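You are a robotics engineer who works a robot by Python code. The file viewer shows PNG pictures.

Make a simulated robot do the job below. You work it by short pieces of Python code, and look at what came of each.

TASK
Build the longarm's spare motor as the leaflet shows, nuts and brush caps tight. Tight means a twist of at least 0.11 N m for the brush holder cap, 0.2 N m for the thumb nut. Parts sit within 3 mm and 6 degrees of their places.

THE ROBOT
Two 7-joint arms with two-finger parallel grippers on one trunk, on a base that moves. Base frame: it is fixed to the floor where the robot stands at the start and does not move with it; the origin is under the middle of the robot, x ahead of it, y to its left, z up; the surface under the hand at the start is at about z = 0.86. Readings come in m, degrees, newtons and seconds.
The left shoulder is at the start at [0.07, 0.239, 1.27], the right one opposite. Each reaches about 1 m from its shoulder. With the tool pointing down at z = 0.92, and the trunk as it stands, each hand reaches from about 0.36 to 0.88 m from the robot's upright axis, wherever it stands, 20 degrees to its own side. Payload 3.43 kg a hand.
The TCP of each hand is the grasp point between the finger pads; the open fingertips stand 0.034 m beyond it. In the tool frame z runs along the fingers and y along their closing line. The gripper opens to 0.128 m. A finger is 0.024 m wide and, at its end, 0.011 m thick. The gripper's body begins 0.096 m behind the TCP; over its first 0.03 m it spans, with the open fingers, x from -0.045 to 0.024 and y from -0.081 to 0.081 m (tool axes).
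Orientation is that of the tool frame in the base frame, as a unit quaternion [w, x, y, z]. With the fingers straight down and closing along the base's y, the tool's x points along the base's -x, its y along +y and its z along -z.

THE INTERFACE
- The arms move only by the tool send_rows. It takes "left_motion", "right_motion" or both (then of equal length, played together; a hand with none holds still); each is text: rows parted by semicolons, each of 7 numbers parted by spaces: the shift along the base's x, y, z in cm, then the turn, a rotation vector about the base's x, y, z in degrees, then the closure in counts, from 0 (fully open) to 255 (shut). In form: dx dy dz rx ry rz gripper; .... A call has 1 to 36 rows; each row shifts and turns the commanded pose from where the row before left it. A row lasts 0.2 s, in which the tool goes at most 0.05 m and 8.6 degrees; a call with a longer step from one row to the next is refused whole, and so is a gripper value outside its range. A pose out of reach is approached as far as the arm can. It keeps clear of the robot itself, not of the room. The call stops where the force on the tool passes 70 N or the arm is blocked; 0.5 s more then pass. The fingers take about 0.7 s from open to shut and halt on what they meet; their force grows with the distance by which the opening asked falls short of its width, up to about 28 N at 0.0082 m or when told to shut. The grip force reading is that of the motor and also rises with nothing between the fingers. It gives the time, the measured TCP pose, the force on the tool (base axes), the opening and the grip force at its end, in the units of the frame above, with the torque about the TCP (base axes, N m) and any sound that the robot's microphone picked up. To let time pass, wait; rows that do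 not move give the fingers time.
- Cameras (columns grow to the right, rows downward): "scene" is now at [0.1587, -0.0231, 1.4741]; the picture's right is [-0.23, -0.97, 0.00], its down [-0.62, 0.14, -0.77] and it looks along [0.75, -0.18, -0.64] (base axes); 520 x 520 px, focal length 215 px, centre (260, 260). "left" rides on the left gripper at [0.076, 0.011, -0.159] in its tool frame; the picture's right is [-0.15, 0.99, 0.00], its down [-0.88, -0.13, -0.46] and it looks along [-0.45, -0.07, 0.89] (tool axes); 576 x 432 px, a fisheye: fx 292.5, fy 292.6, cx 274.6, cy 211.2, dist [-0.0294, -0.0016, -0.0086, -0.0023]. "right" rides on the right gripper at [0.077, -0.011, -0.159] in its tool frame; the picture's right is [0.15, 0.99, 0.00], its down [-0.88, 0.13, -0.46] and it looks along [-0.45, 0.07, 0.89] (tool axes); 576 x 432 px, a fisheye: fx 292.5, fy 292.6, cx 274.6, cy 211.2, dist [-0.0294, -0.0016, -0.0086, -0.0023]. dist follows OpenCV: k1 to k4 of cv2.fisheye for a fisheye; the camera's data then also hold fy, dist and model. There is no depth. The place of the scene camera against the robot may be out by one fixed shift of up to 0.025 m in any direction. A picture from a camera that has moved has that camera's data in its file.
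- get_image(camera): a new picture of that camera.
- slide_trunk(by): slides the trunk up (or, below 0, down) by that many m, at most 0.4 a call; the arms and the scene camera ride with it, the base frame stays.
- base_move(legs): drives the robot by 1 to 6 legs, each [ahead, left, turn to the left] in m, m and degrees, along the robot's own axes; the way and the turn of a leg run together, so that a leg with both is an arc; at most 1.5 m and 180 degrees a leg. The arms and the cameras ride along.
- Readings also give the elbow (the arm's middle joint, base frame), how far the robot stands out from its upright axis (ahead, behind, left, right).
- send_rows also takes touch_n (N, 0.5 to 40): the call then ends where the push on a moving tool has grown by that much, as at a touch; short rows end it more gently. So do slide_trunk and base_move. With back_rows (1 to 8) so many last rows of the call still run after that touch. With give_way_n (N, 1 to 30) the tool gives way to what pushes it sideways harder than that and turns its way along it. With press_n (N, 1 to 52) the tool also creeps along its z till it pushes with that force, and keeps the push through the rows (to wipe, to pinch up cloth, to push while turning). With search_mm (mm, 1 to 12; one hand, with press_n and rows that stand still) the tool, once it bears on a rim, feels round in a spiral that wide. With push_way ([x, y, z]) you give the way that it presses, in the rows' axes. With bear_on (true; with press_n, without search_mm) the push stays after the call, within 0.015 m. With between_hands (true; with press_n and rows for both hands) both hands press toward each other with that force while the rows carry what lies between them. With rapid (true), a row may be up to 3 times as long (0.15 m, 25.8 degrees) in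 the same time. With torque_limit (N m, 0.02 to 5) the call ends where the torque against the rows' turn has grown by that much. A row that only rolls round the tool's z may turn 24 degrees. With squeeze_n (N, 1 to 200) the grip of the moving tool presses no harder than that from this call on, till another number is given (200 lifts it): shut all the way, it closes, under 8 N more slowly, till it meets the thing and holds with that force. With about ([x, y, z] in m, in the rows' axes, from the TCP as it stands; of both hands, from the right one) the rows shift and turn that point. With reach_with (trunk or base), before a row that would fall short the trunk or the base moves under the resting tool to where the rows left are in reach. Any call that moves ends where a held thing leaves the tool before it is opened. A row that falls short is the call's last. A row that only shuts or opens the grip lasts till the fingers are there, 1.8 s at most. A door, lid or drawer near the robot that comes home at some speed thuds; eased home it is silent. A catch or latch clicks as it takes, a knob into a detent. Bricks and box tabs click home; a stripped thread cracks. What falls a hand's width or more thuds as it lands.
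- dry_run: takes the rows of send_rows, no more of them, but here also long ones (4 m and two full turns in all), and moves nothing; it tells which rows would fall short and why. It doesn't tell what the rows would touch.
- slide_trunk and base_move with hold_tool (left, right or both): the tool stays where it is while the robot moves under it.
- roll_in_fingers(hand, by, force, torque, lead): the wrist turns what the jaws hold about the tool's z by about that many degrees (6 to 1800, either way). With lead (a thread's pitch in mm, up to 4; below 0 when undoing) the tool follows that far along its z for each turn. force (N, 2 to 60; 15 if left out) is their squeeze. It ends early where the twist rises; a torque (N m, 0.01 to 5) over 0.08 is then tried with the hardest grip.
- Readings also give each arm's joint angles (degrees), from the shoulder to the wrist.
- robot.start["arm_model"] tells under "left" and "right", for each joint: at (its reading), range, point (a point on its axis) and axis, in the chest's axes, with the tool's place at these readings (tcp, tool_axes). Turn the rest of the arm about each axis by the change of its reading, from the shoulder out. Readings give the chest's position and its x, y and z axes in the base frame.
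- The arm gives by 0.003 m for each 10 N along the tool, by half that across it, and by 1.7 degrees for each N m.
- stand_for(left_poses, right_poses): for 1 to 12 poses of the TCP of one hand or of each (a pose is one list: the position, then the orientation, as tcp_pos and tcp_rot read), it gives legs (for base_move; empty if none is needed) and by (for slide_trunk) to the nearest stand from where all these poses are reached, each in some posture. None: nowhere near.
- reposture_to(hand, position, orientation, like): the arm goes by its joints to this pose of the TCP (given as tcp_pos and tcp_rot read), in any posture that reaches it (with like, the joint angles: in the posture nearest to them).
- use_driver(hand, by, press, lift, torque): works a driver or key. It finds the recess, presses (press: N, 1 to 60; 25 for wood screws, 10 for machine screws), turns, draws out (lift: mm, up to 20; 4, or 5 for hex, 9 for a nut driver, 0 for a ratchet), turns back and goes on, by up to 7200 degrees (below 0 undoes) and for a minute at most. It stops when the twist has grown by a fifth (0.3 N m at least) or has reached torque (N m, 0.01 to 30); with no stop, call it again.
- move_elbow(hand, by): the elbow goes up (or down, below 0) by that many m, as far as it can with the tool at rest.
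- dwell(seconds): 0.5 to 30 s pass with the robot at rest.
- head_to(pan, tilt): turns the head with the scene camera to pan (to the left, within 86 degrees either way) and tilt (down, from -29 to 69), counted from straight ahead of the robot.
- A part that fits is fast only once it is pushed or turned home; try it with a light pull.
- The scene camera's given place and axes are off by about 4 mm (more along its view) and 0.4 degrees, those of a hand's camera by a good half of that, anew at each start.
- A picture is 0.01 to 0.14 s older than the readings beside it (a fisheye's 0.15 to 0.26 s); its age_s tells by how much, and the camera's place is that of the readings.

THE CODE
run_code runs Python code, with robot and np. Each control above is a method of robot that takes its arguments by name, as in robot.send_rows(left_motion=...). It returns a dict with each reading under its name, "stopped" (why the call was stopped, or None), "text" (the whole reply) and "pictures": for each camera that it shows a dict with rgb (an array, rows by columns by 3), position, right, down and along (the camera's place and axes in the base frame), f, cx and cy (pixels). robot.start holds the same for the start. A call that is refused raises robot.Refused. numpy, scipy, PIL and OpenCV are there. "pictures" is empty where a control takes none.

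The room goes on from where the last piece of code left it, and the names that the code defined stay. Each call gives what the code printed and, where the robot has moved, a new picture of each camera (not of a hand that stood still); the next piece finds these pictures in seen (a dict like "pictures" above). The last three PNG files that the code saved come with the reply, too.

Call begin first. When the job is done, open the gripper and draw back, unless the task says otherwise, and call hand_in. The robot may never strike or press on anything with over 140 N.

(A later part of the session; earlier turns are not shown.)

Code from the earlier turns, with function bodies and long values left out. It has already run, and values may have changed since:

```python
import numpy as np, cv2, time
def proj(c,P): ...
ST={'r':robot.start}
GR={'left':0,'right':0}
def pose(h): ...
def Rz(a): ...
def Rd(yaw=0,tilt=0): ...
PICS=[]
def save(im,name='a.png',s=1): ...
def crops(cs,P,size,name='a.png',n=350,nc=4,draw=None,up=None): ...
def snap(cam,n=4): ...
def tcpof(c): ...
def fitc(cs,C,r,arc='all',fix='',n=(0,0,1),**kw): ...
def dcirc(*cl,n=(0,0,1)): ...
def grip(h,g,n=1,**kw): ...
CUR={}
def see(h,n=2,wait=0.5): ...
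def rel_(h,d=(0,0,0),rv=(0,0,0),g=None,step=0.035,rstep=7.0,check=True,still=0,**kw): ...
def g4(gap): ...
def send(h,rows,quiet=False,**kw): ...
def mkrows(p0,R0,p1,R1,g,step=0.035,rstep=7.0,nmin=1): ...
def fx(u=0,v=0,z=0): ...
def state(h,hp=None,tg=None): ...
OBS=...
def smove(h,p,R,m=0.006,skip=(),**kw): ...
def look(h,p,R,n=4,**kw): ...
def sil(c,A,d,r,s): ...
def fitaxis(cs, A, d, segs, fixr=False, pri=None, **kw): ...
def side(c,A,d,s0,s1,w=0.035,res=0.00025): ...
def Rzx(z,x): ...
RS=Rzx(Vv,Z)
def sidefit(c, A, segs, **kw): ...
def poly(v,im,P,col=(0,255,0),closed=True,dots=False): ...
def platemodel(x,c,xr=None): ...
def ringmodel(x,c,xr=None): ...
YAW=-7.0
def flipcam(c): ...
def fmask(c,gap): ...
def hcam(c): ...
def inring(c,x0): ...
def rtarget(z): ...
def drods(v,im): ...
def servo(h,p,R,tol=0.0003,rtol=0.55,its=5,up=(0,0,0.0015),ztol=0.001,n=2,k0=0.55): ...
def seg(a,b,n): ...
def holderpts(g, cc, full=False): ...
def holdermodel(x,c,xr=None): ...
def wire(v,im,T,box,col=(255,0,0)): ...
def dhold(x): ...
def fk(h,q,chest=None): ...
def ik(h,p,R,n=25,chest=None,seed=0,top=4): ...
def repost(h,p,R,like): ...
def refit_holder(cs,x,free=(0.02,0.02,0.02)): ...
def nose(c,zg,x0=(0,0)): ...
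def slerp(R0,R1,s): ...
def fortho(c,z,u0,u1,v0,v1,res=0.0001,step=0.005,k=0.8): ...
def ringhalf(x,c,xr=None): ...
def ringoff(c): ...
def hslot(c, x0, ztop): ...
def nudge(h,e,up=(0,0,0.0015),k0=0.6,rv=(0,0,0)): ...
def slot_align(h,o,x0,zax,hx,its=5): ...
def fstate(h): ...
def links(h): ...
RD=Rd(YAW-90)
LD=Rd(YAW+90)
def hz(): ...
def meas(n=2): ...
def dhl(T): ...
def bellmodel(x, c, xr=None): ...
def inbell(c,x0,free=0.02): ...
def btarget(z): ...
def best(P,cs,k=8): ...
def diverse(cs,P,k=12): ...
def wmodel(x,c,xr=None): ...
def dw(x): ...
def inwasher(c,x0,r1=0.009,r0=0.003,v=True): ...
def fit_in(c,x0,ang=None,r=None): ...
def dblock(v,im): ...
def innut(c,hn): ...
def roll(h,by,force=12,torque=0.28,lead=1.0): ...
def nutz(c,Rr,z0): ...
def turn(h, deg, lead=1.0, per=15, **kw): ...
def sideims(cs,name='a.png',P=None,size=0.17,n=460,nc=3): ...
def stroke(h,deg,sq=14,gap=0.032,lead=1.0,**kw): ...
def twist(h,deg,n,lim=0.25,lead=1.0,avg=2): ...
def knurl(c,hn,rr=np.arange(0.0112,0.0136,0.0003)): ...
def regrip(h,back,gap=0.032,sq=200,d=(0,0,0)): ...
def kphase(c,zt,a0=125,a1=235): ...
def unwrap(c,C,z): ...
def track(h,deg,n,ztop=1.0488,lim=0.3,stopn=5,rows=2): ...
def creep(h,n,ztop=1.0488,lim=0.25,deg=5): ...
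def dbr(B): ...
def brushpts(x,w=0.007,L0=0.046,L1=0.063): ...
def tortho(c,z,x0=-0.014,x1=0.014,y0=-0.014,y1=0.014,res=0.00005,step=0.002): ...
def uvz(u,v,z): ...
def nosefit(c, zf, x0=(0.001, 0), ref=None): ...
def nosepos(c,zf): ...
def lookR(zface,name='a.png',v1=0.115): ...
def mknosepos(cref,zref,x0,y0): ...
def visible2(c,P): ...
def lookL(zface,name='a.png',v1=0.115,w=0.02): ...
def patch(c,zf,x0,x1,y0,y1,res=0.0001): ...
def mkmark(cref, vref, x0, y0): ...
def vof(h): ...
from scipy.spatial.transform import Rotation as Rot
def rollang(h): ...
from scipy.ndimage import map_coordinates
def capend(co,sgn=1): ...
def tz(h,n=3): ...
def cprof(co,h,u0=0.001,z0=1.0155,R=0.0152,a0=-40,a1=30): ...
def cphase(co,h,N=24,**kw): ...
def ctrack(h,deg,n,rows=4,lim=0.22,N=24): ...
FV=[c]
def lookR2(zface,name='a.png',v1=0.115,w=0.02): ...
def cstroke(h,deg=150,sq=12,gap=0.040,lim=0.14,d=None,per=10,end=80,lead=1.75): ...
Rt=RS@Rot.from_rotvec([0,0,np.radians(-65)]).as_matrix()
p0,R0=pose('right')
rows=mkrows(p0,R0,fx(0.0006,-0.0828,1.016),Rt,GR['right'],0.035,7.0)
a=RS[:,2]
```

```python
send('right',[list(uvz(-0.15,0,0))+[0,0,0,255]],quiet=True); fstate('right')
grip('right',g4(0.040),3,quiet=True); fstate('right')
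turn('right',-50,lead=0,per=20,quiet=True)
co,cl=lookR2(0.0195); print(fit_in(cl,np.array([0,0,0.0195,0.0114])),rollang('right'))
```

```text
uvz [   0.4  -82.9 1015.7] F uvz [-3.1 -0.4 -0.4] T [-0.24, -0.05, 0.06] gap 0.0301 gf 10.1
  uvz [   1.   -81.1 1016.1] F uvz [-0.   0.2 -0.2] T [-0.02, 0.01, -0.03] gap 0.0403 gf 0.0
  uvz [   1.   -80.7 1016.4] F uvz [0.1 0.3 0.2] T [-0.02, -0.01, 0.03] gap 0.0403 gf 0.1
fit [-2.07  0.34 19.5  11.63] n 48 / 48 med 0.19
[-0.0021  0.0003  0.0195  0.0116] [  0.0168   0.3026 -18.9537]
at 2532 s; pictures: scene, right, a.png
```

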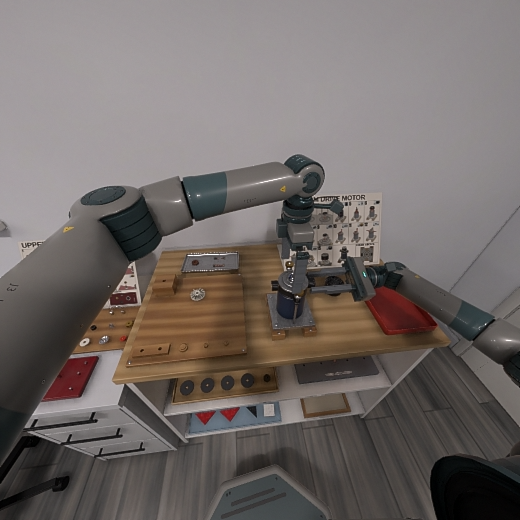

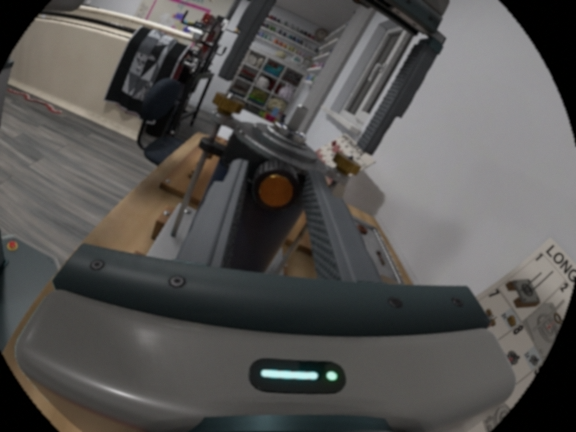

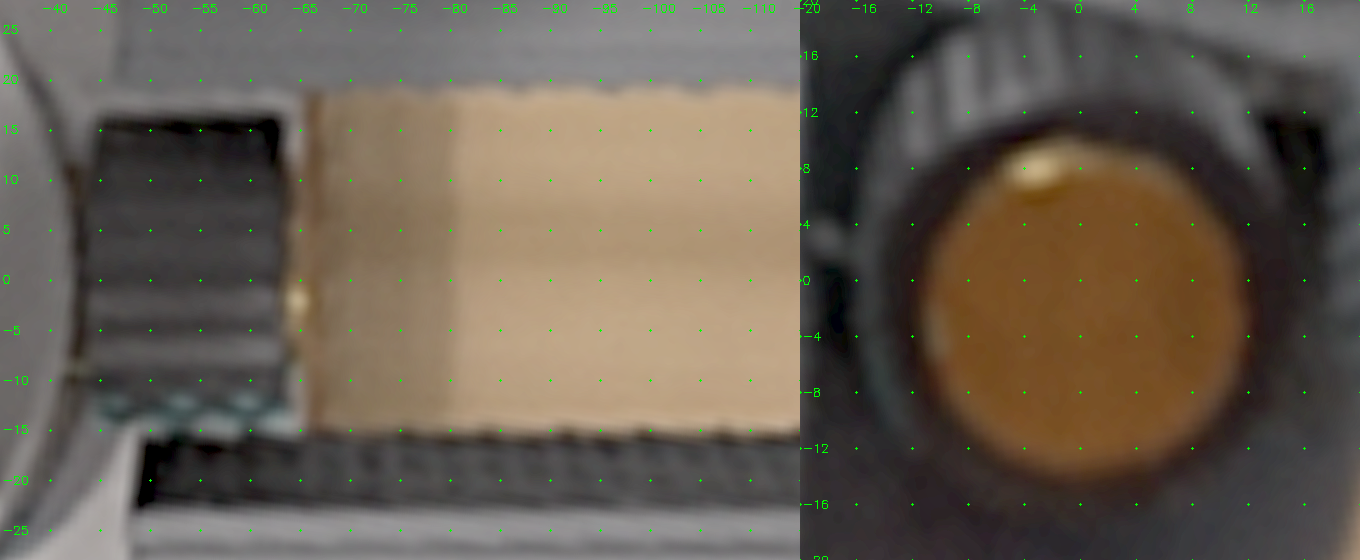

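```python
nudge('right',uvz(0.0003,-0.0012,-0.0007)); fstate('right')
grip('right',255,2,squeeze_n=200,quiet=True); fstate('right')
print(cphase(co,'right'))
ctrack('right',1.5,16,rows=3,lim=0.25)
co,cl=lookR2(0.018)
```

```text
uvz [   1.4  -83.1 1018.4] F uvz [ 0.  -0.1 -0.2] T [0.01, 0.01, 0.01] gap 0.0403 gf 0.0
  uvz [   1.3  -83.1 1018.1] F uvz [-1.  -0.8  0.6] T [0.06, 0.0, 0.06] gap 0.0303 gf 28.3
(np.float64(1.3007800474154905), np.float64(1.0781994793792675))
0 cap 0.9 tot 0.9 m 2.33 T 0.09 0.073 gap 0.0303 F [-1.7 -0.7  1.5] roll -17.7
1 cap 0.6 tot 1.5 m 1.16 T 0.02 0.052 gap 0.0303 F [-1.6  0.   0.3] roll -15.9
2 cap 1.4 tot 2.9 m 1.16 T 0.11 0.081 gap 0.0303 F [-1.8 -0.7  0.9] roll -14.6
3 cap 1.4 tot 4.3 m 1.22 T 0.15 0.093 gap 0.0303 F [-1.8 -0.1  0.1] roll -13.1
4 cap 1.7 tot 5.9 m 1.12 T 0.1 0.124 gap 0.0303 F [-2.1 -0.1  0.6] roll -11.6
5 cap 1.3 tot 7.2 m 1.19 T 0.1 0.123 gap 0.0303 F [-1.8 -0.1  0.6] roll -10.3
6 cap 1.8 tot 9.0 m 1.06 T 0.12 0.139 gap 0.0303 F [-1.9 -0.3  0.2] roll -8.8
7 cap 1.7 tot 10.7 m 2.05 T 0.17 0.166 gap 0.0303 F [-1.9 -0.4  1.1] roll -7.4
8 cap 2.5 tot 13.2 m 1.91 T 0.13 0.157 gap 0.0303 F [-1.8 -0.6  3.3] roll -5.8
9 cap 1.2 tot 14.4 m 1.84 T 0.18 0.186 gap 0.0303 F [-1.9 -0.8  1. ] roll -4.4
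10 cap 2.5 tot 16.9 m 1.85 T 0.19 0.182 gap 0.0303 F [-1.8 -0.5  1. ] roll -2.6
11 cap 1.6 tot 18.5 m 2.03 T 0.22 0.182 gap 0.0303 F [-2.  -0.4  0.7] roll -1.2
12 cap 2.1 tot 20.6 m 2.04 T 0.2 0.196 gap 0.0303 F [-1.9 -0.5  0.9] roll 0.4
13 cap 1.6 tot 22.2 m 2.23 T 0.22 0.211 gap 0.0303 F [-1.8 -0.7  1.1] roll 1.8
14 cap 1.8 tot 23.9 m 2.26 T 0.21 0.189 gap 0.0303 F [-2.  -0.6  1.1] roll 3.4
15 cap 1.5 tot 25.5 m 2.28 T 0.27 0.28 gap 0.0303 F [-2.2 -0.5  0.7] roll 4.8
  uvz [   1.3  -82.8 1018.4] F uvz [-1.9 -0.2  0.7] T [-0.09, -0.26, -0.01] gap 0.0303 gf 27.9
at 2576 s; pictures: scene, right, a.png
```

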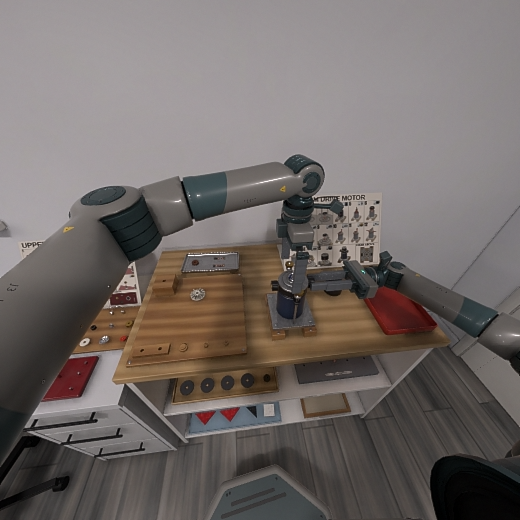

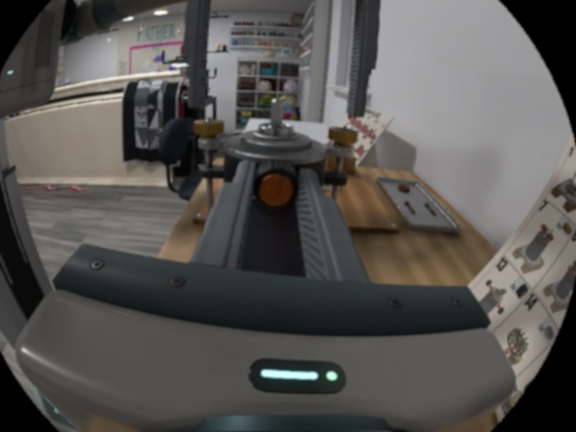

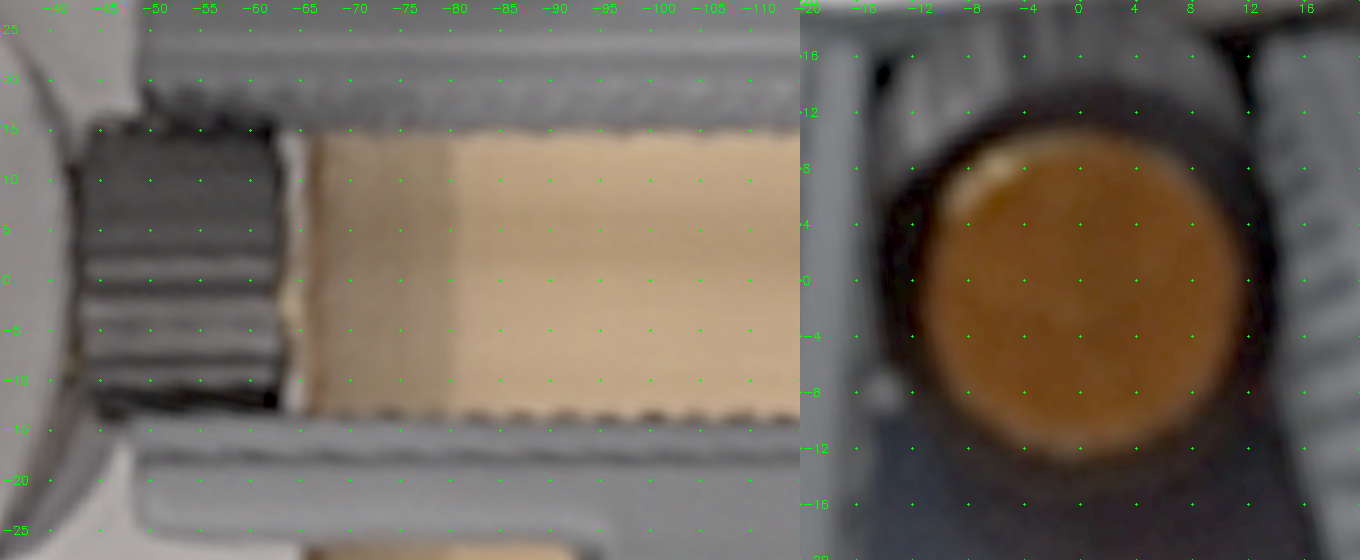

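```python
print(tz('right',3))
grip('right',g4(0.044),3,quiet=True); fstate('right')
rel_('right',uvz(0,-0.05,0),g=g4(0.05))
co,cl=lookR2(0.068)
OBS.pop('brR'); OBS['capR']=('c',fx(0.001,-0.054,0)[:2],0.019,1.0,1.031)
save(fortho(co,1.015,-0.075,0.075,-0.075,0.075,res=0.00018,step=0.01),'a.png')
```

```text
0.274
  uvz [   1.8  -82.6 1018.1] F uvz [ 0.1  0.1 -0.1] T [-0.02, -0.04, 0.0] gap 0.0441 gf 0.0
right t=2580.5 p=[ 0.5422 -0.3466  1.0166] F=[-0.9 -0.3  0.9] T=[ 0.    0.01 -0.04] gap=0.0502 gf=0.0 stop=None
  uvz [   1.6 -133.  1016.4] F uvz [ 0.1  0.2 -0.1] T [0.0, 0.02, 0.02] gap 0.0502 gf 0.1
at 2582 s; pictures: scene, right, a.png
```

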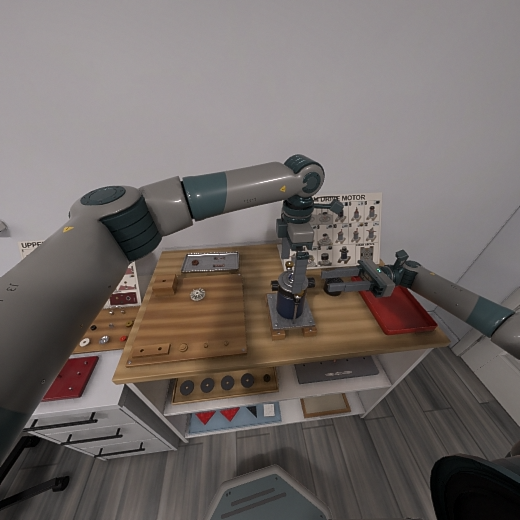

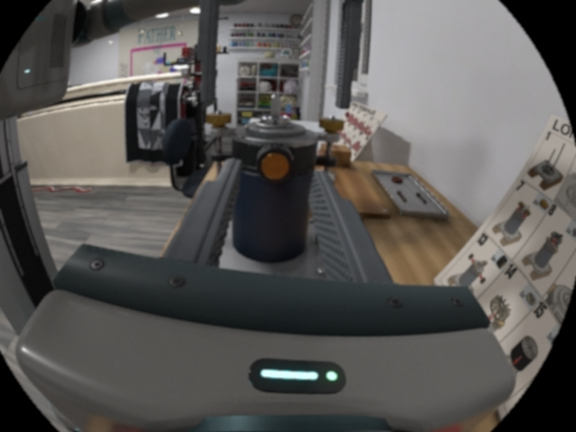

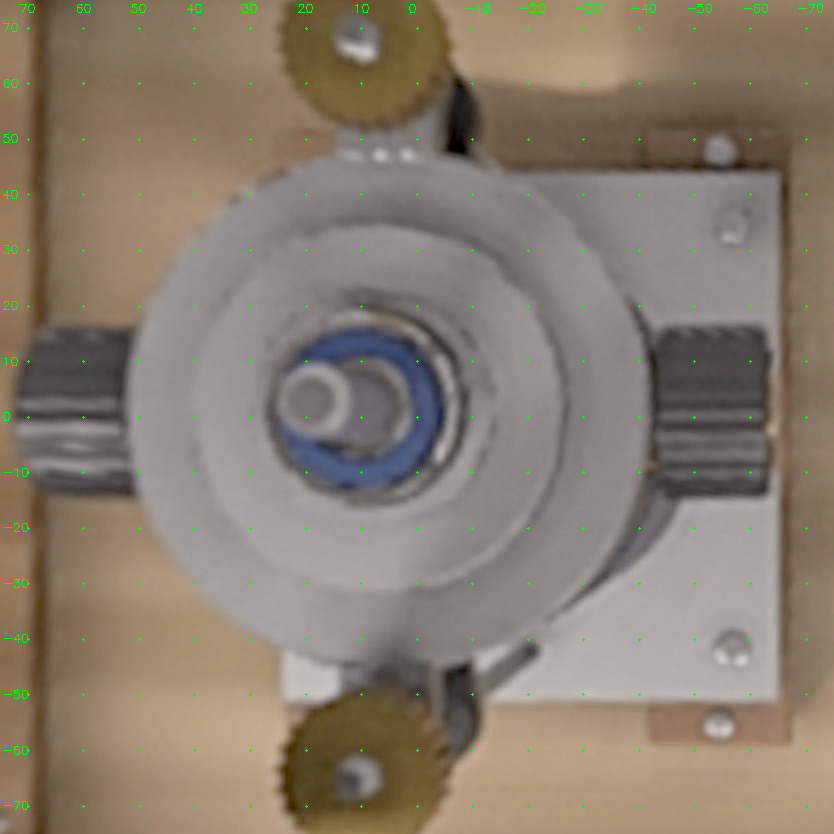

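```python
CUR.pop('right',None); CUR.pop('left',None)
smove('left',fx(0,0.012,1.14),LD,quiet=True)
smove('left',np.array([0.62,0.06,1.14]),LD,quiet=True)
smove('right',fx(0,-0.16,1.10),RS,quiet=True)
smove('right',np.array([0.58,-0.41,1.10]),RD,quiet=True,g=0)
R7=Rd(YAW)
smove('right',np.array([0.60,-0.42,1.05]),R7,quiet=True)
c=see('right',6); CV=[c]; print(c['nloc'],np.round(tcpof(c)[0],4),ST['r']['right_joint angles'])
save(cv2.resize(c['rgb'],None,fx=2,fy=2,interpolation=cv2.INTER_CUBIC),'a.png')
```

```text
149 [ 0.6002 -0.4211  1.05  ] [76.2, 59.3, -69.1, 97.8, -95.8, 100.0, -136.2]
at 2595 s; pictures: scene, right, left, a.png
```

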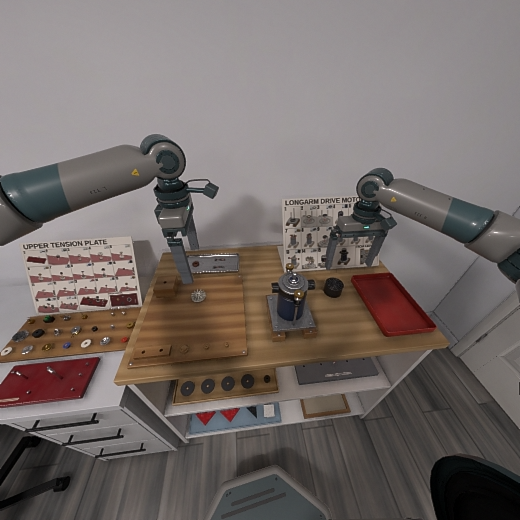

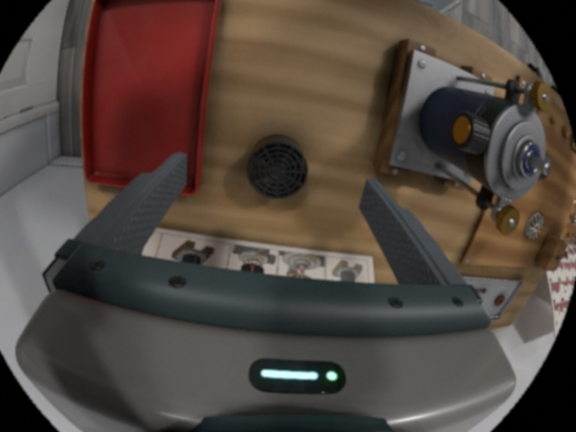

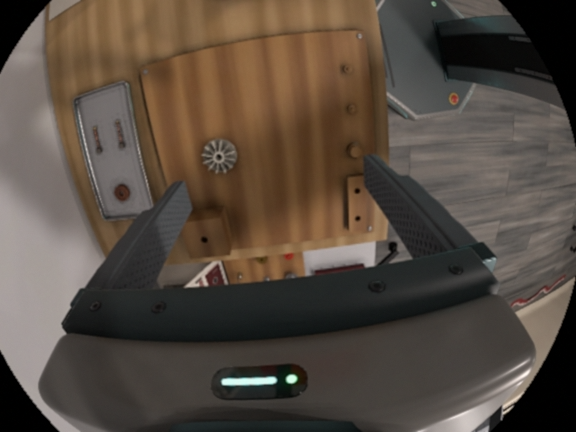

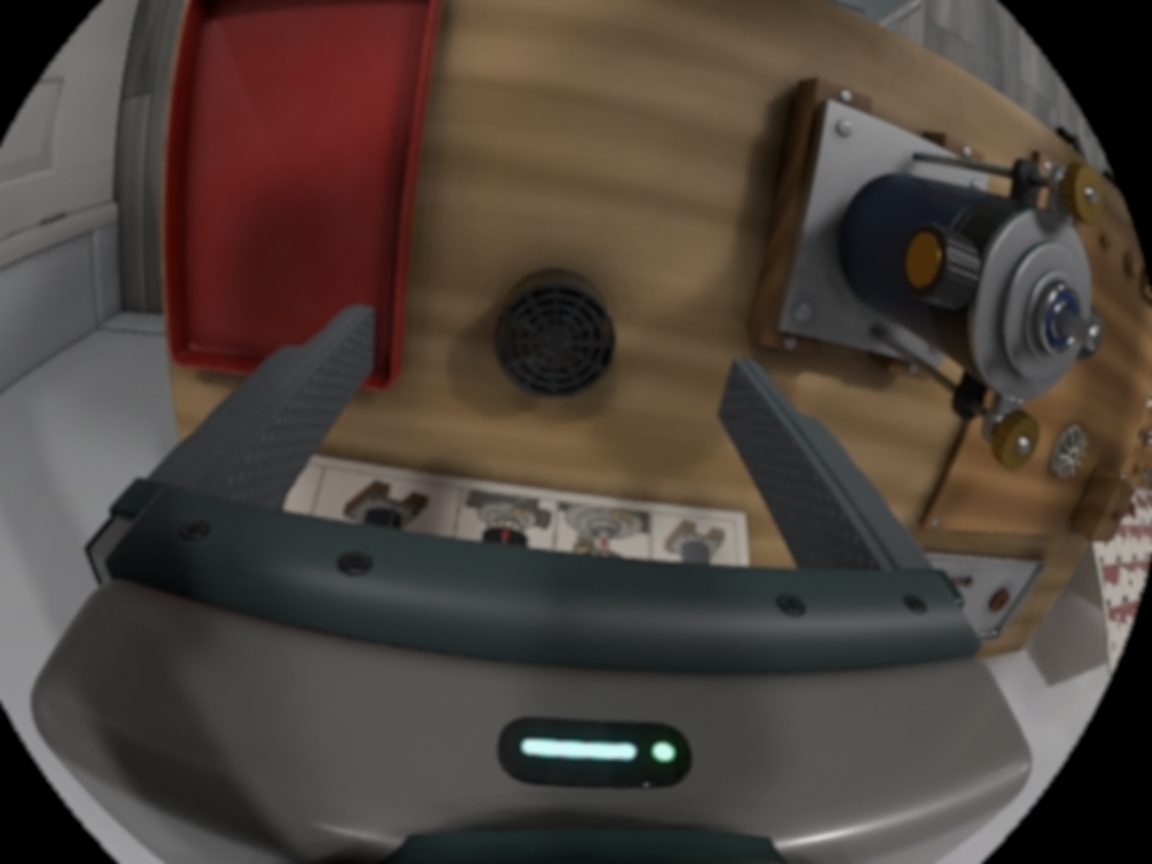

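```python
P14=np.array([0.775,-0.40,0.915])
L=[]
for c in PICS:
    try:
        if 'dist' in c and visible2(c,P14) :
            d=P14-c['position']; n=np.linalg.norm(d); L.append((n/ max(0.2,(d/n)@np.array([0.9,-0.1,-0.4])),c['idx'],n))
    except Exception as e: pass
L.sort(); print(L[:12])
crops([PICS[i] for _,i,_ in L[:6]],P14,0.24,n=520,nc=3,up=np.array([0,0,1.]))
```

```text
[(np.float64(0.2125815760557893), 17, np.float64(0.2094975263317954)), (np.float64(0.21614674924855712), 16, np.float64(0.2106554511899414)), (np.float64(0.2631942238325268), 15, np.float64(0.23233850133485145)), (np.float64(0.304258664504428), 10, np.float64(0.24559753309698584)), (np.float64(0.3561448391148016), 14, np.float64(0.2725875136520001)), (np.float64(0.35917491510477756), 358, np.float64(0.35510026584270676)), (np.float64(0.3999423738849351), 11, np.float64(0.2832005507502449)), (np.float64(0.42404846958377895), 316, np.float64(0.37000548394579497)), (np.float64(0.4772696971180001), 578, np.float64(0.38144734390689766)), (np.float64(0.47748519975632336), 575, np.float64(0.3753293485432652)), (np.float64(0.4777219493690643), 614, np.float64(0.3842297037066135)), (np.float64(0.477734183078179), 600, np.float64(0.3799422625810575))]
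at 2595 s; pictures: a.png
```

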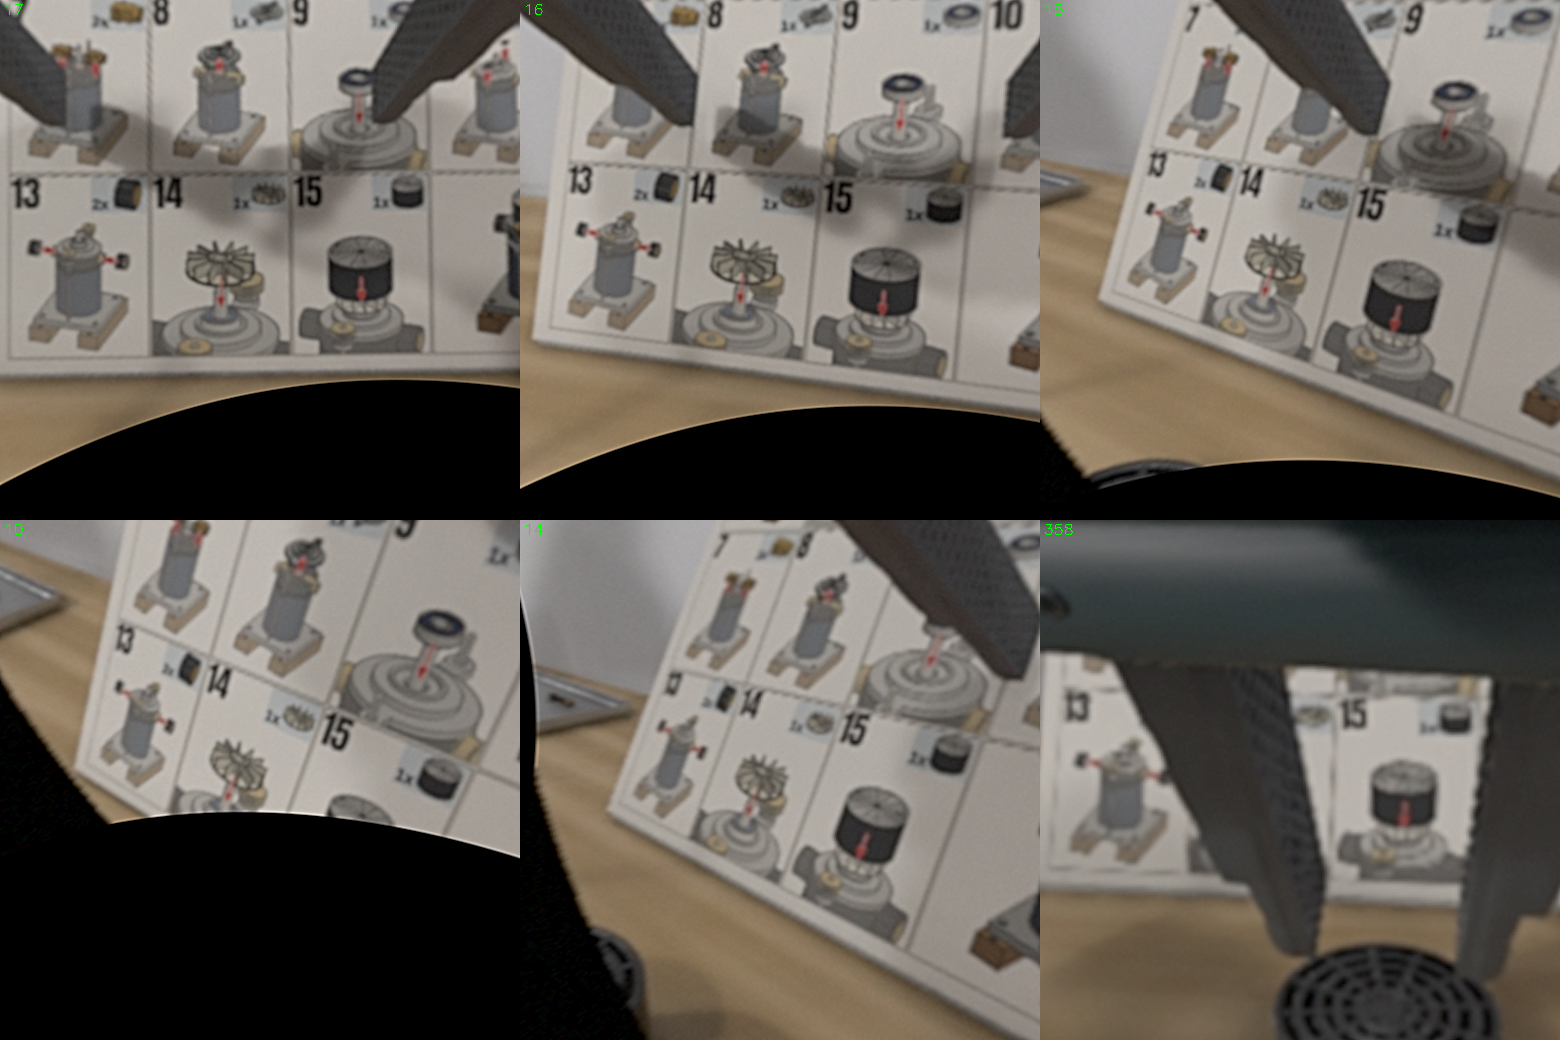

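```python
for p,y in [((0.64,-0.41,0.99),YAW),((0.60,-0.36,0.99),-50),((0.57,-0.43,0.98),-60),((0.62,-0.47,0.99),-20)]:
    try:
        smove('right',np.array(p),Rd(y),quiet=True,m=0.015); c=see('right',4); CV.append(c); print(c['idx'],c['nloc'],np.round(tcpof(c)[0],4))
    except Exception as e: print(e)
crops(CV,np.array([0.625,-0.41,0.89]),0.1,n=420,nc=3,name='b.png')
xh=fitc(FV,np.array([0.716,0.083,0.886]),0.005); xo=fitc(FV,xh[:3],0.009)
crops(FV,np.array([0.716,0.083,0.88]),0.065,n=420,nc=3,draw=dcirc(xh,xo,np.r_[xh[:2],0.873,0.0265]))
```

```text
830 80 [ 0.6393 -0.4095  0.99  ]
831 110 [ 0.6005 -0.3596  0.9899]
832 119 [ 0.5702 -0.4311  0.9801]
833 44 [ 0.6193 -0.47    0.9916]
fit [713.41  83.84 886.79   4.47] n 345 / 360 med 0.2
fit [713.3   83.89 885.95   8.96] n 353 / 360 med 0.32
at 2603 s; pictures: scene, right, b.png, a.png
```

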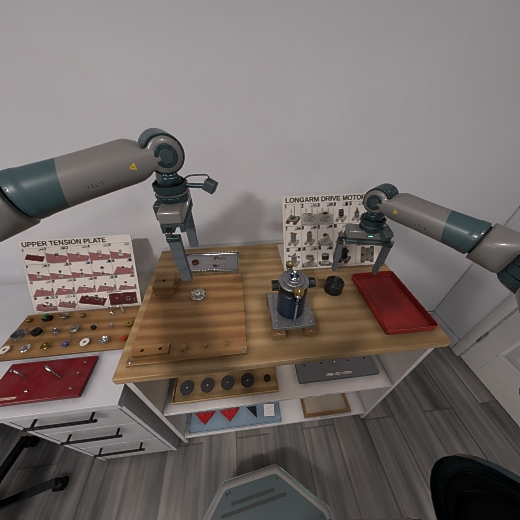

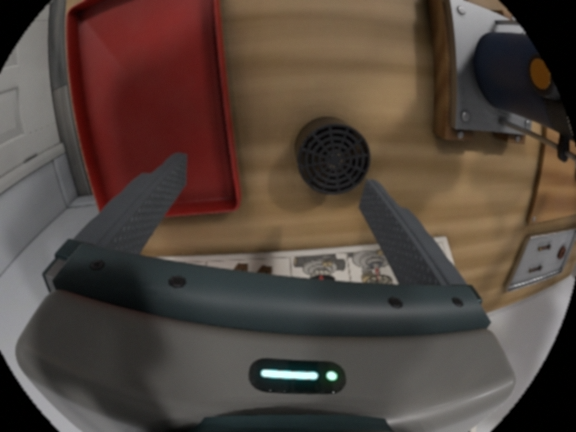

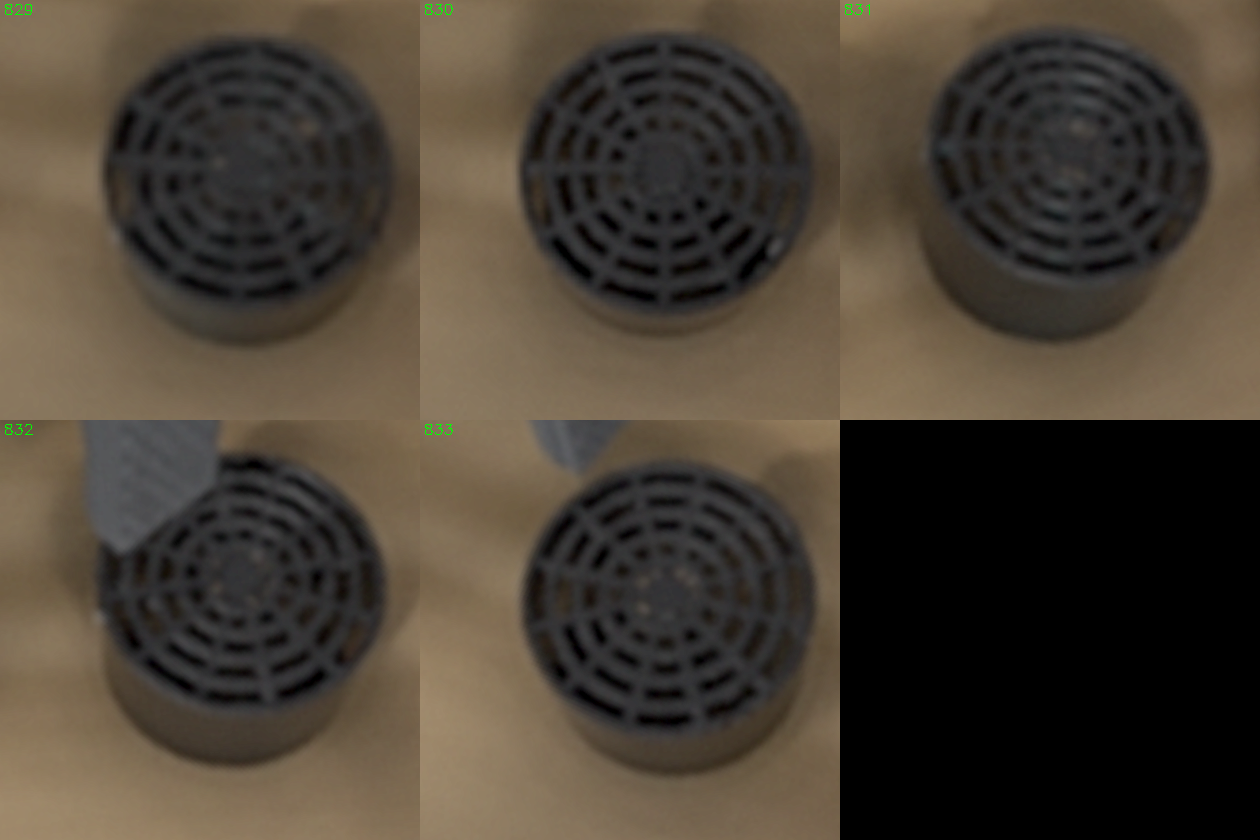

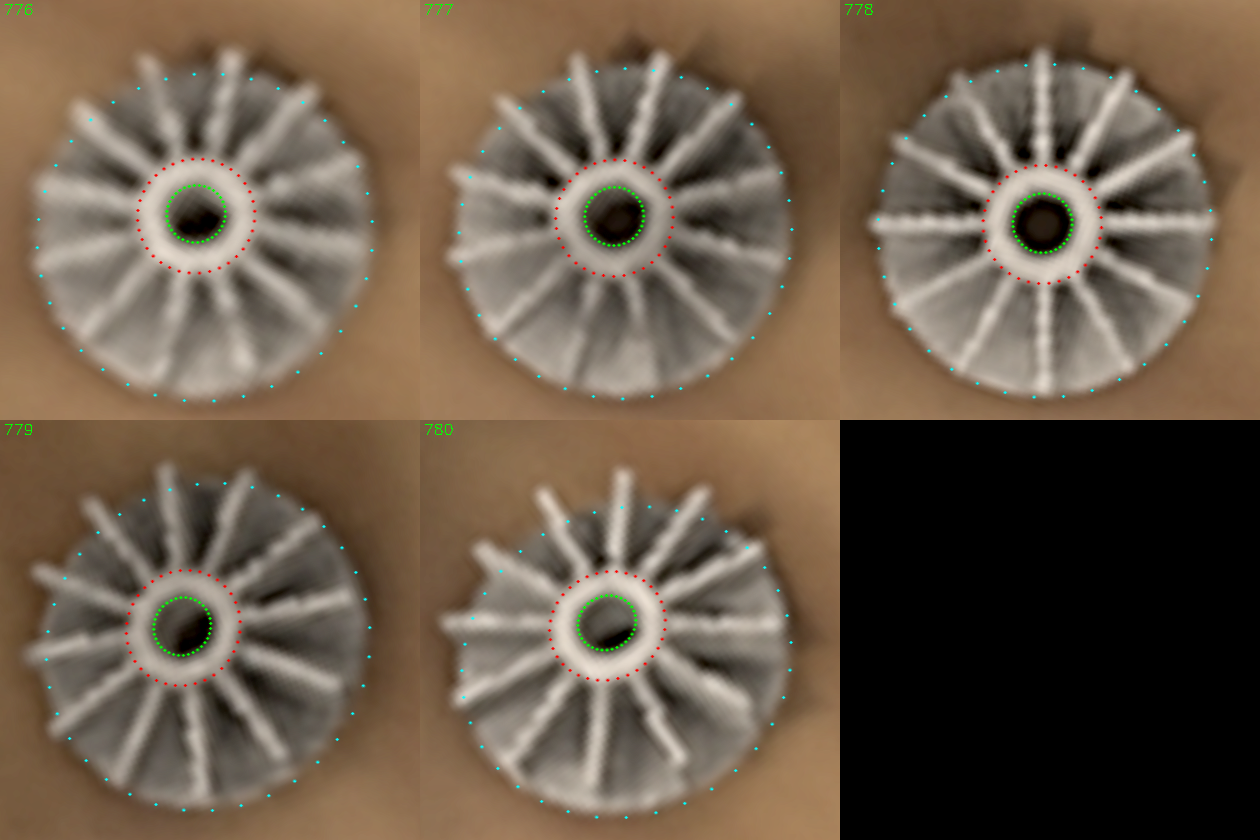

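```python
FAN=np.array([0.7134,0.0838,0.8865])
def fphase(c,C,z,r0=0.012,r1=0.022):
    a=np.radians(np.arange(0,360,1.)); rr=np.arange(r0,r1,0.0005)
    P=np.zeros((len(rr),len(a),3)); P[...,0]=C[0]+rr[:,None]*np.cos(a); P[...,1]=C[1]+rr[:,None]*np.sin(a); P[...,2]=z
    u=proj(c,P); S=map_coordinates(c['rgb'].astype(np.float32).mean(2),[u[...,1],u[...,0]],order=3).mean(0)
    z=(S*np.exp(-12j*a)).sum(); return round(np.degrees(-np.angle(z))/12,1),round(abs(z)/360,1)
print([fphase(c,FAN,0.8855) for c in FV])
smove('right',np.array([0.58,-0.47,1.08]),Rd(-50),quiet=True)
SH=np.array([0.5570,-0.2148])
smove('left',np.r_[SH,1.14],LD,g=g4(0.017),quiet=True)
smove('left',np.r_[SH,1.108],LD,quiet=True)
c=servo('left',np.r_[SH,1.108],LD)
xs=fitc([c],np.r_[SH,1.0686],0.0048,fix='z')
crops([c],np.r_[SH,1.055],0.06,n=600,nc=1,draw=dcirc(np.r_[SH,1.0686,0.005],np.r_[SH,1.0476,0.014],np.r_[SH,1.0375,0.03]))
```

```text
[(np.float64(3.6), np.float64(15.4)), (np.float64(3.8), np.float64(14.9)), (np.float64(3.8), np.float64(18.5)), (np.float64(3.6), np.float64(15.6)), (np.float64(3.4), np.float64(18.3))]
Traceback (most recent call last):
  File "code247", line 11, in <module>
    smove('left',np.r_[SH,1.108],LD,quiet=True)
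    ~~~~~^^^^^^^^^^^^^^^^^^^^^^^^^^^^^^^^^^^^^^
  File "code53", line 31, in smove
    if o: raise RuntimeError('clearance %s'%o)
          ^^^^^^^^^^^^^^^^^^^^^^^^^^^^^^^^^^^^
RuntimeError: clearance {'finger/arm2': 0.0034}
at 2608 s; pictures: scene, right, left
```

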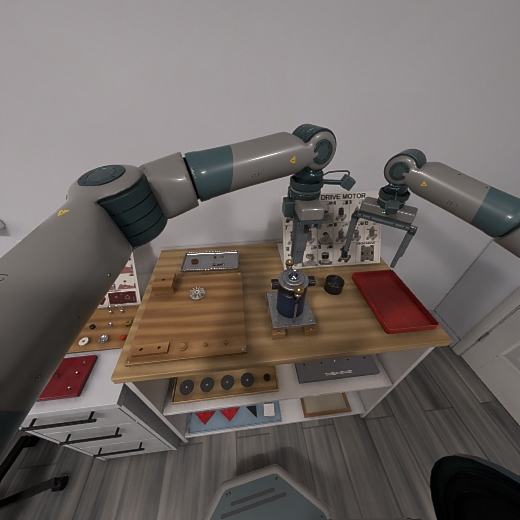

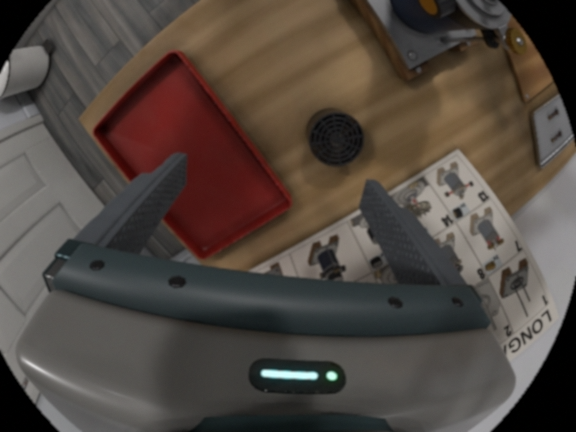

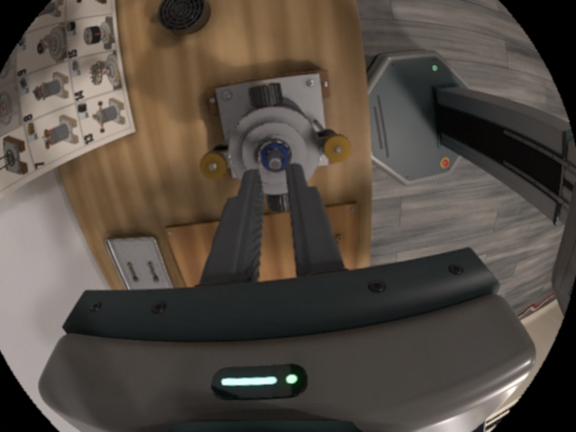

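```python
OBS.pop('arm2')
cs0=see('left',4)
smove('left',np.r_[SH,1.110],LD,quiet=True)
c=servo('left',np.r_[SH,1.110],LD,n=4)
xs=fitc([cs0,c],np.r_[SH,1.0686],0.0048,fix='z',usemask=False)
crops([cs0,c],np.r_[SH,1.055],0.06,n=600,nc=2,draw=dcirc(np.r_[SH,1.0686,0.005],np.r_[SH,1.0476,0.014],np.r_[SH,1.0375,0.03]))
```

```text
servo 835 175 [-1.03  0.36  0.62] [-0.05 -0.19 -0.03]
  servo 836 174 [-0.21 -0.02 -0.42] [-0.04 -0.27 -0.03]
fit [ 556.95 -214.4  1068.6     5.24] n 119 / 144 med 0.19
at 2611 s; pictures: scene, left, a.png
```

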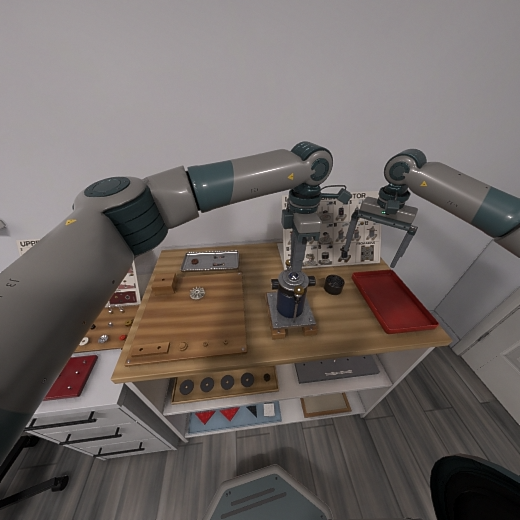

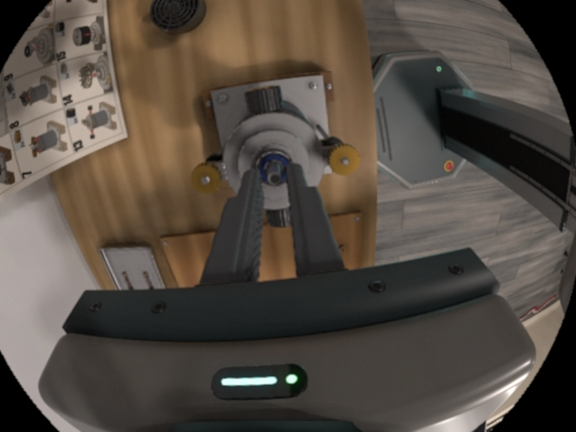

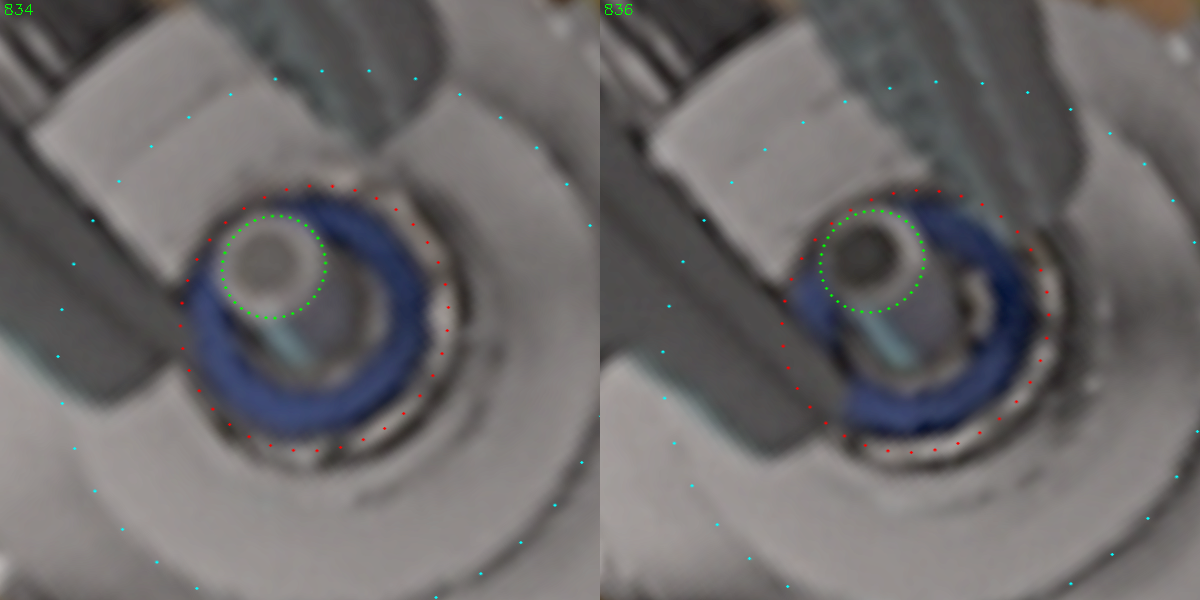

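```python
SH=np.array([0.5570,-0.2145])
rel_('left',(0,0,-0.024),step=0.004,touch_n=3)
r=send('left',[[0,0,-0.07,0,0,0,GR['left']]]*10,touch_n=3); state('left')
for i in range(5):
    send('left',[[0,0,-0.04,0,0,0,GR['left']]]*2,quiet=True); c=state('left')
    if ST['r']['left_mean force'][2]>14: break
rel_('left',(0,0,0.008),step=0.004); rel_('left',(0,0,0.05))
```

```text
left t=2612.8 p=[ 0.5578 -0.2153  1.0881] F=[-0.1 -0.6 -0.3] T=[ 0.01  0.03 -0.03] gap=0.0173 gf=0.0 stop=None
left t=2615.6 p=[ 0.5576 -0.2141  1.0821] F=[-0.1 -0.4  1.1] T=[0.01 0.   0.  ] gap=0.0173 gf=0.5 stop=stopped in row 10 (left hand): the force on the tool changed by as much as was asked; the commanded pose no
state 837 p=[ 556.86 -214.64 1081.42] rd=[ 557.2 -213.9 1082.1] F=[0.2 0.1 0.4] T=[0.0, -0.02, -0.02] gap=0.0173
state 838 p=[ 556.97 -214.67 1081.43] rd=[ 557.3 -213.9 1082.1] F=[-1.3  0.1  2.6] T=[0.02, 0.02, -0.01] gap=0.0169
state 839 p=[ 556.82 -214.68 1081.17] rd=[ 556.6 -215.3 1081.6] F=[ 0.4 -0.4  5.1] T=[-0.02, -0.07, 0.0] gap=0.0176
state 840 p=[ 556.98 -214.68 1081.15] rd=[ 556.8 -215.3 1081.6] F=[-0.9  0.5  7. ] T=[0.0, -0.04, 0.02] gap=0.0171
state 841 p=[ 557.   -214.67 1081.16] rd=[ 556.8 -215.3 1081.6] F=[-1.4  0.3  7.2] T=[0.01, -0.04, 0.02] gap=0.0170
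state 842 p=[ 556.82 -214.7  1081.08] rd=[ 556.8 -215.3 1081.6] F=[ 0.8 -0.2  9.1] T=[0.01, -0.06, 0.0] gap=0.0171
left t=2624.1 p=[ 0.5569 -0.2151  1.0852] F=[ 0.1 -0.1 -0.5] T=[-0.02 -0.01  0.  ] gap=0.0174 gf=0.1 stop=None
left t=2625.2 p=[ 0.5573 -0.2145  1.1343] F=[-0.7  0.9 -0.1] T=[0.   0.   0.05] gap=0.0174 gf=0.1 stop=None
at 2625 s; pictures: scene, left
```

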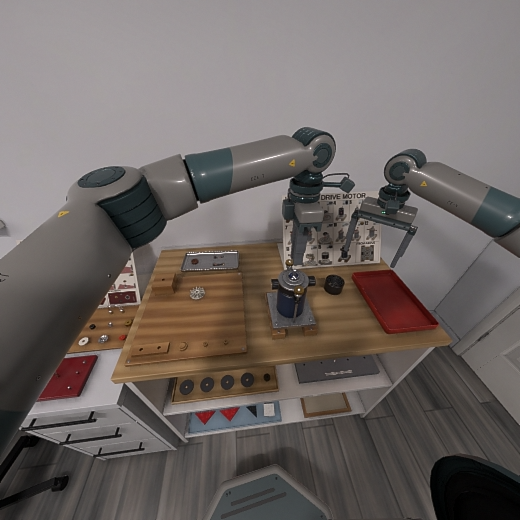

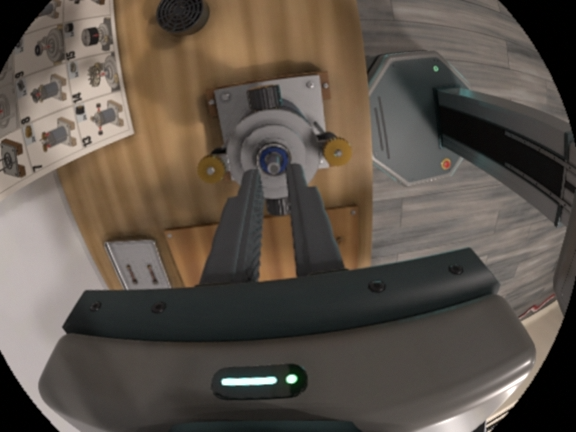

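```python
RFAN=Rd(78.7); OBS['fan']=('c',FAN[:2],0.0265,0.87,0.887)
smove('left',np.r_[FAN[:2],1.13],RFAN,g=g4(0.064),quiet=True)
smove('left',np.r_[FAN[:2],0.93],RFAN,quiet=True)
c=servo('left',np.r_[FAN[:2],0.93],RFAN)
rel_('left',(0,0,-0.020),step=0.005,touch_n=3)
c=servo('left',np.r_[FAN[:2],0.9105],RFAN,its=2)
zt=tcpof(c)[0][2]-0.8865
hf0=fit_in(c,np.array([0,0,zt,0.0047])); hfo=fit_in(c,np.array([0,0,zt,0.009]))
save(tortho(c,zt,-0.04,0.04,-0.04,0.04,res=0.08/700,step=0.005),'a.png')
```

```text
servo 843 59 [ 0.12 -1.49  1.82] [-0.24  0.33  0.09]
  servo 844 59 [-0.5  -0.36 -0.38] [-0.25  0.28  0.08]
  servo 845 59 [ 0.71 -0.18 -0.18] [-0.26  0.32  0.1 ]
  servo 846 57 [-0.74 -0.01 -0.06] [-0.41 -0.21  0.08]
  servo 847 57 [-0.45  0.06 -0.7 ] [-0.44 -0.15  0.04]
  servo 848 56 [ 0.16 -0.34 -0.18] [0.13 0.14 0.06]
left t=2637.9 p=[0.7135 0.0835 0.91  ] F=[-0.6 -0.1  0.5] T=[ 0.01 -0.03  0.01] gap=0.0634 gf=0.0 stop=None
  servo 849 43 [0.3  0.48 0.61] [0.12 0.12 0.03]
  servo 850 44 [-0.13  0.06 -0.03] [ 0.12  0.21 -0.02]
fit [ 0.03  0.37 24.03  4.92] n 48 / 48 med 0.1
fit [-0.16  0.1  24.03  8.5 ] n 43 / 48 med 0.32
at 2640 s; pictures: scene, left, a.png
```

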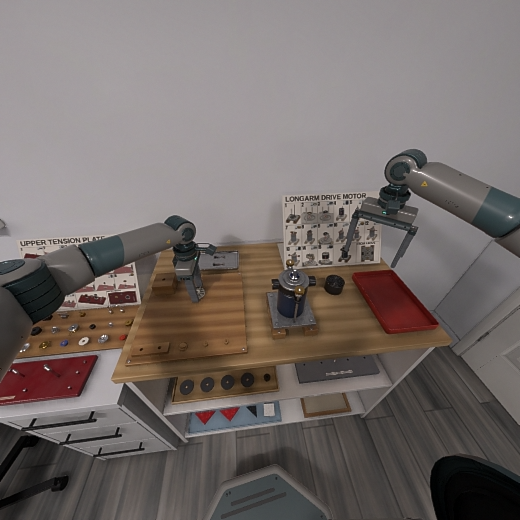

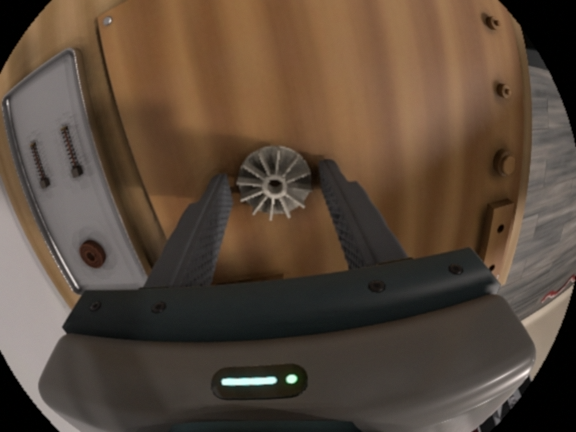

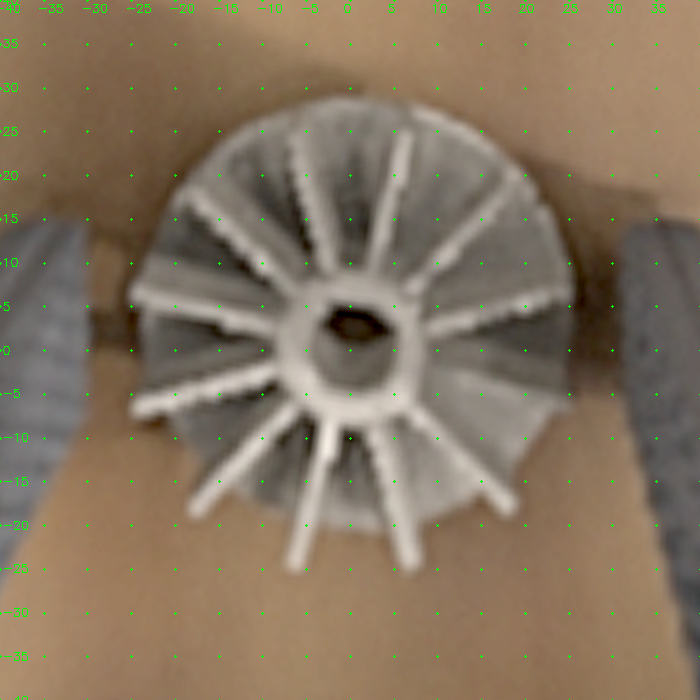

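```python
grip('left',255,2,squeeze_n=11); fstate('left')
c=snap('left',4); hf1=fit_in(c,np.array([0,0,zt,0.0049]))
rel_('left',(0,0,0.02),step=0.005); fstate('left')
c=snap('left',4); hf=fit_in(c,np.array([0,0,zt,0.0049])); fit_in(c,np.array([0,0,zt,0.0087]))
save(tortho(c,zt,-0.04,0.04,-0.04,0.04,res=0.08/700,step=0.005),'a.png')
```

```text
left t=2640.9 p=[0.7133 0.0835 0.9098] F=[-0.4  0.2 -0.3] T=[ 0.05 -0.04 -0.01] gap=0.0498 gf=11.1 stop=None
  uvz [118.6 314.7 909.8] F uvz [-0.1  0.   0.2] T [-0.02, 0.03, -0.01] gap 0.0498 gf 10.6
fit [-0.46  0.18 24.03  4.92] n 48 / 48 med 0.14
left t=2643.0 p=[0.7126 0.0831 0.9302] F=[ 1.1  0.5 -0.6] T=[ 0.01 -0.04  0.07] gap=0.0498 gf=11.5 stop=None
  uvz [118.  314.4 930.3] F uvz [-0.   0.4 -0. ] T [-0.02, -0.01, 0.0] gap 0.0498 gf 10.9
fit [ 1.87  0.58 24.03  4.86] n 48 / 48 med 0.2
fit [ 1.56  0.27 24.03  8.21] n 41 / 48 med 0.28
at 2644 s; pictures: scene, left, a.png
```

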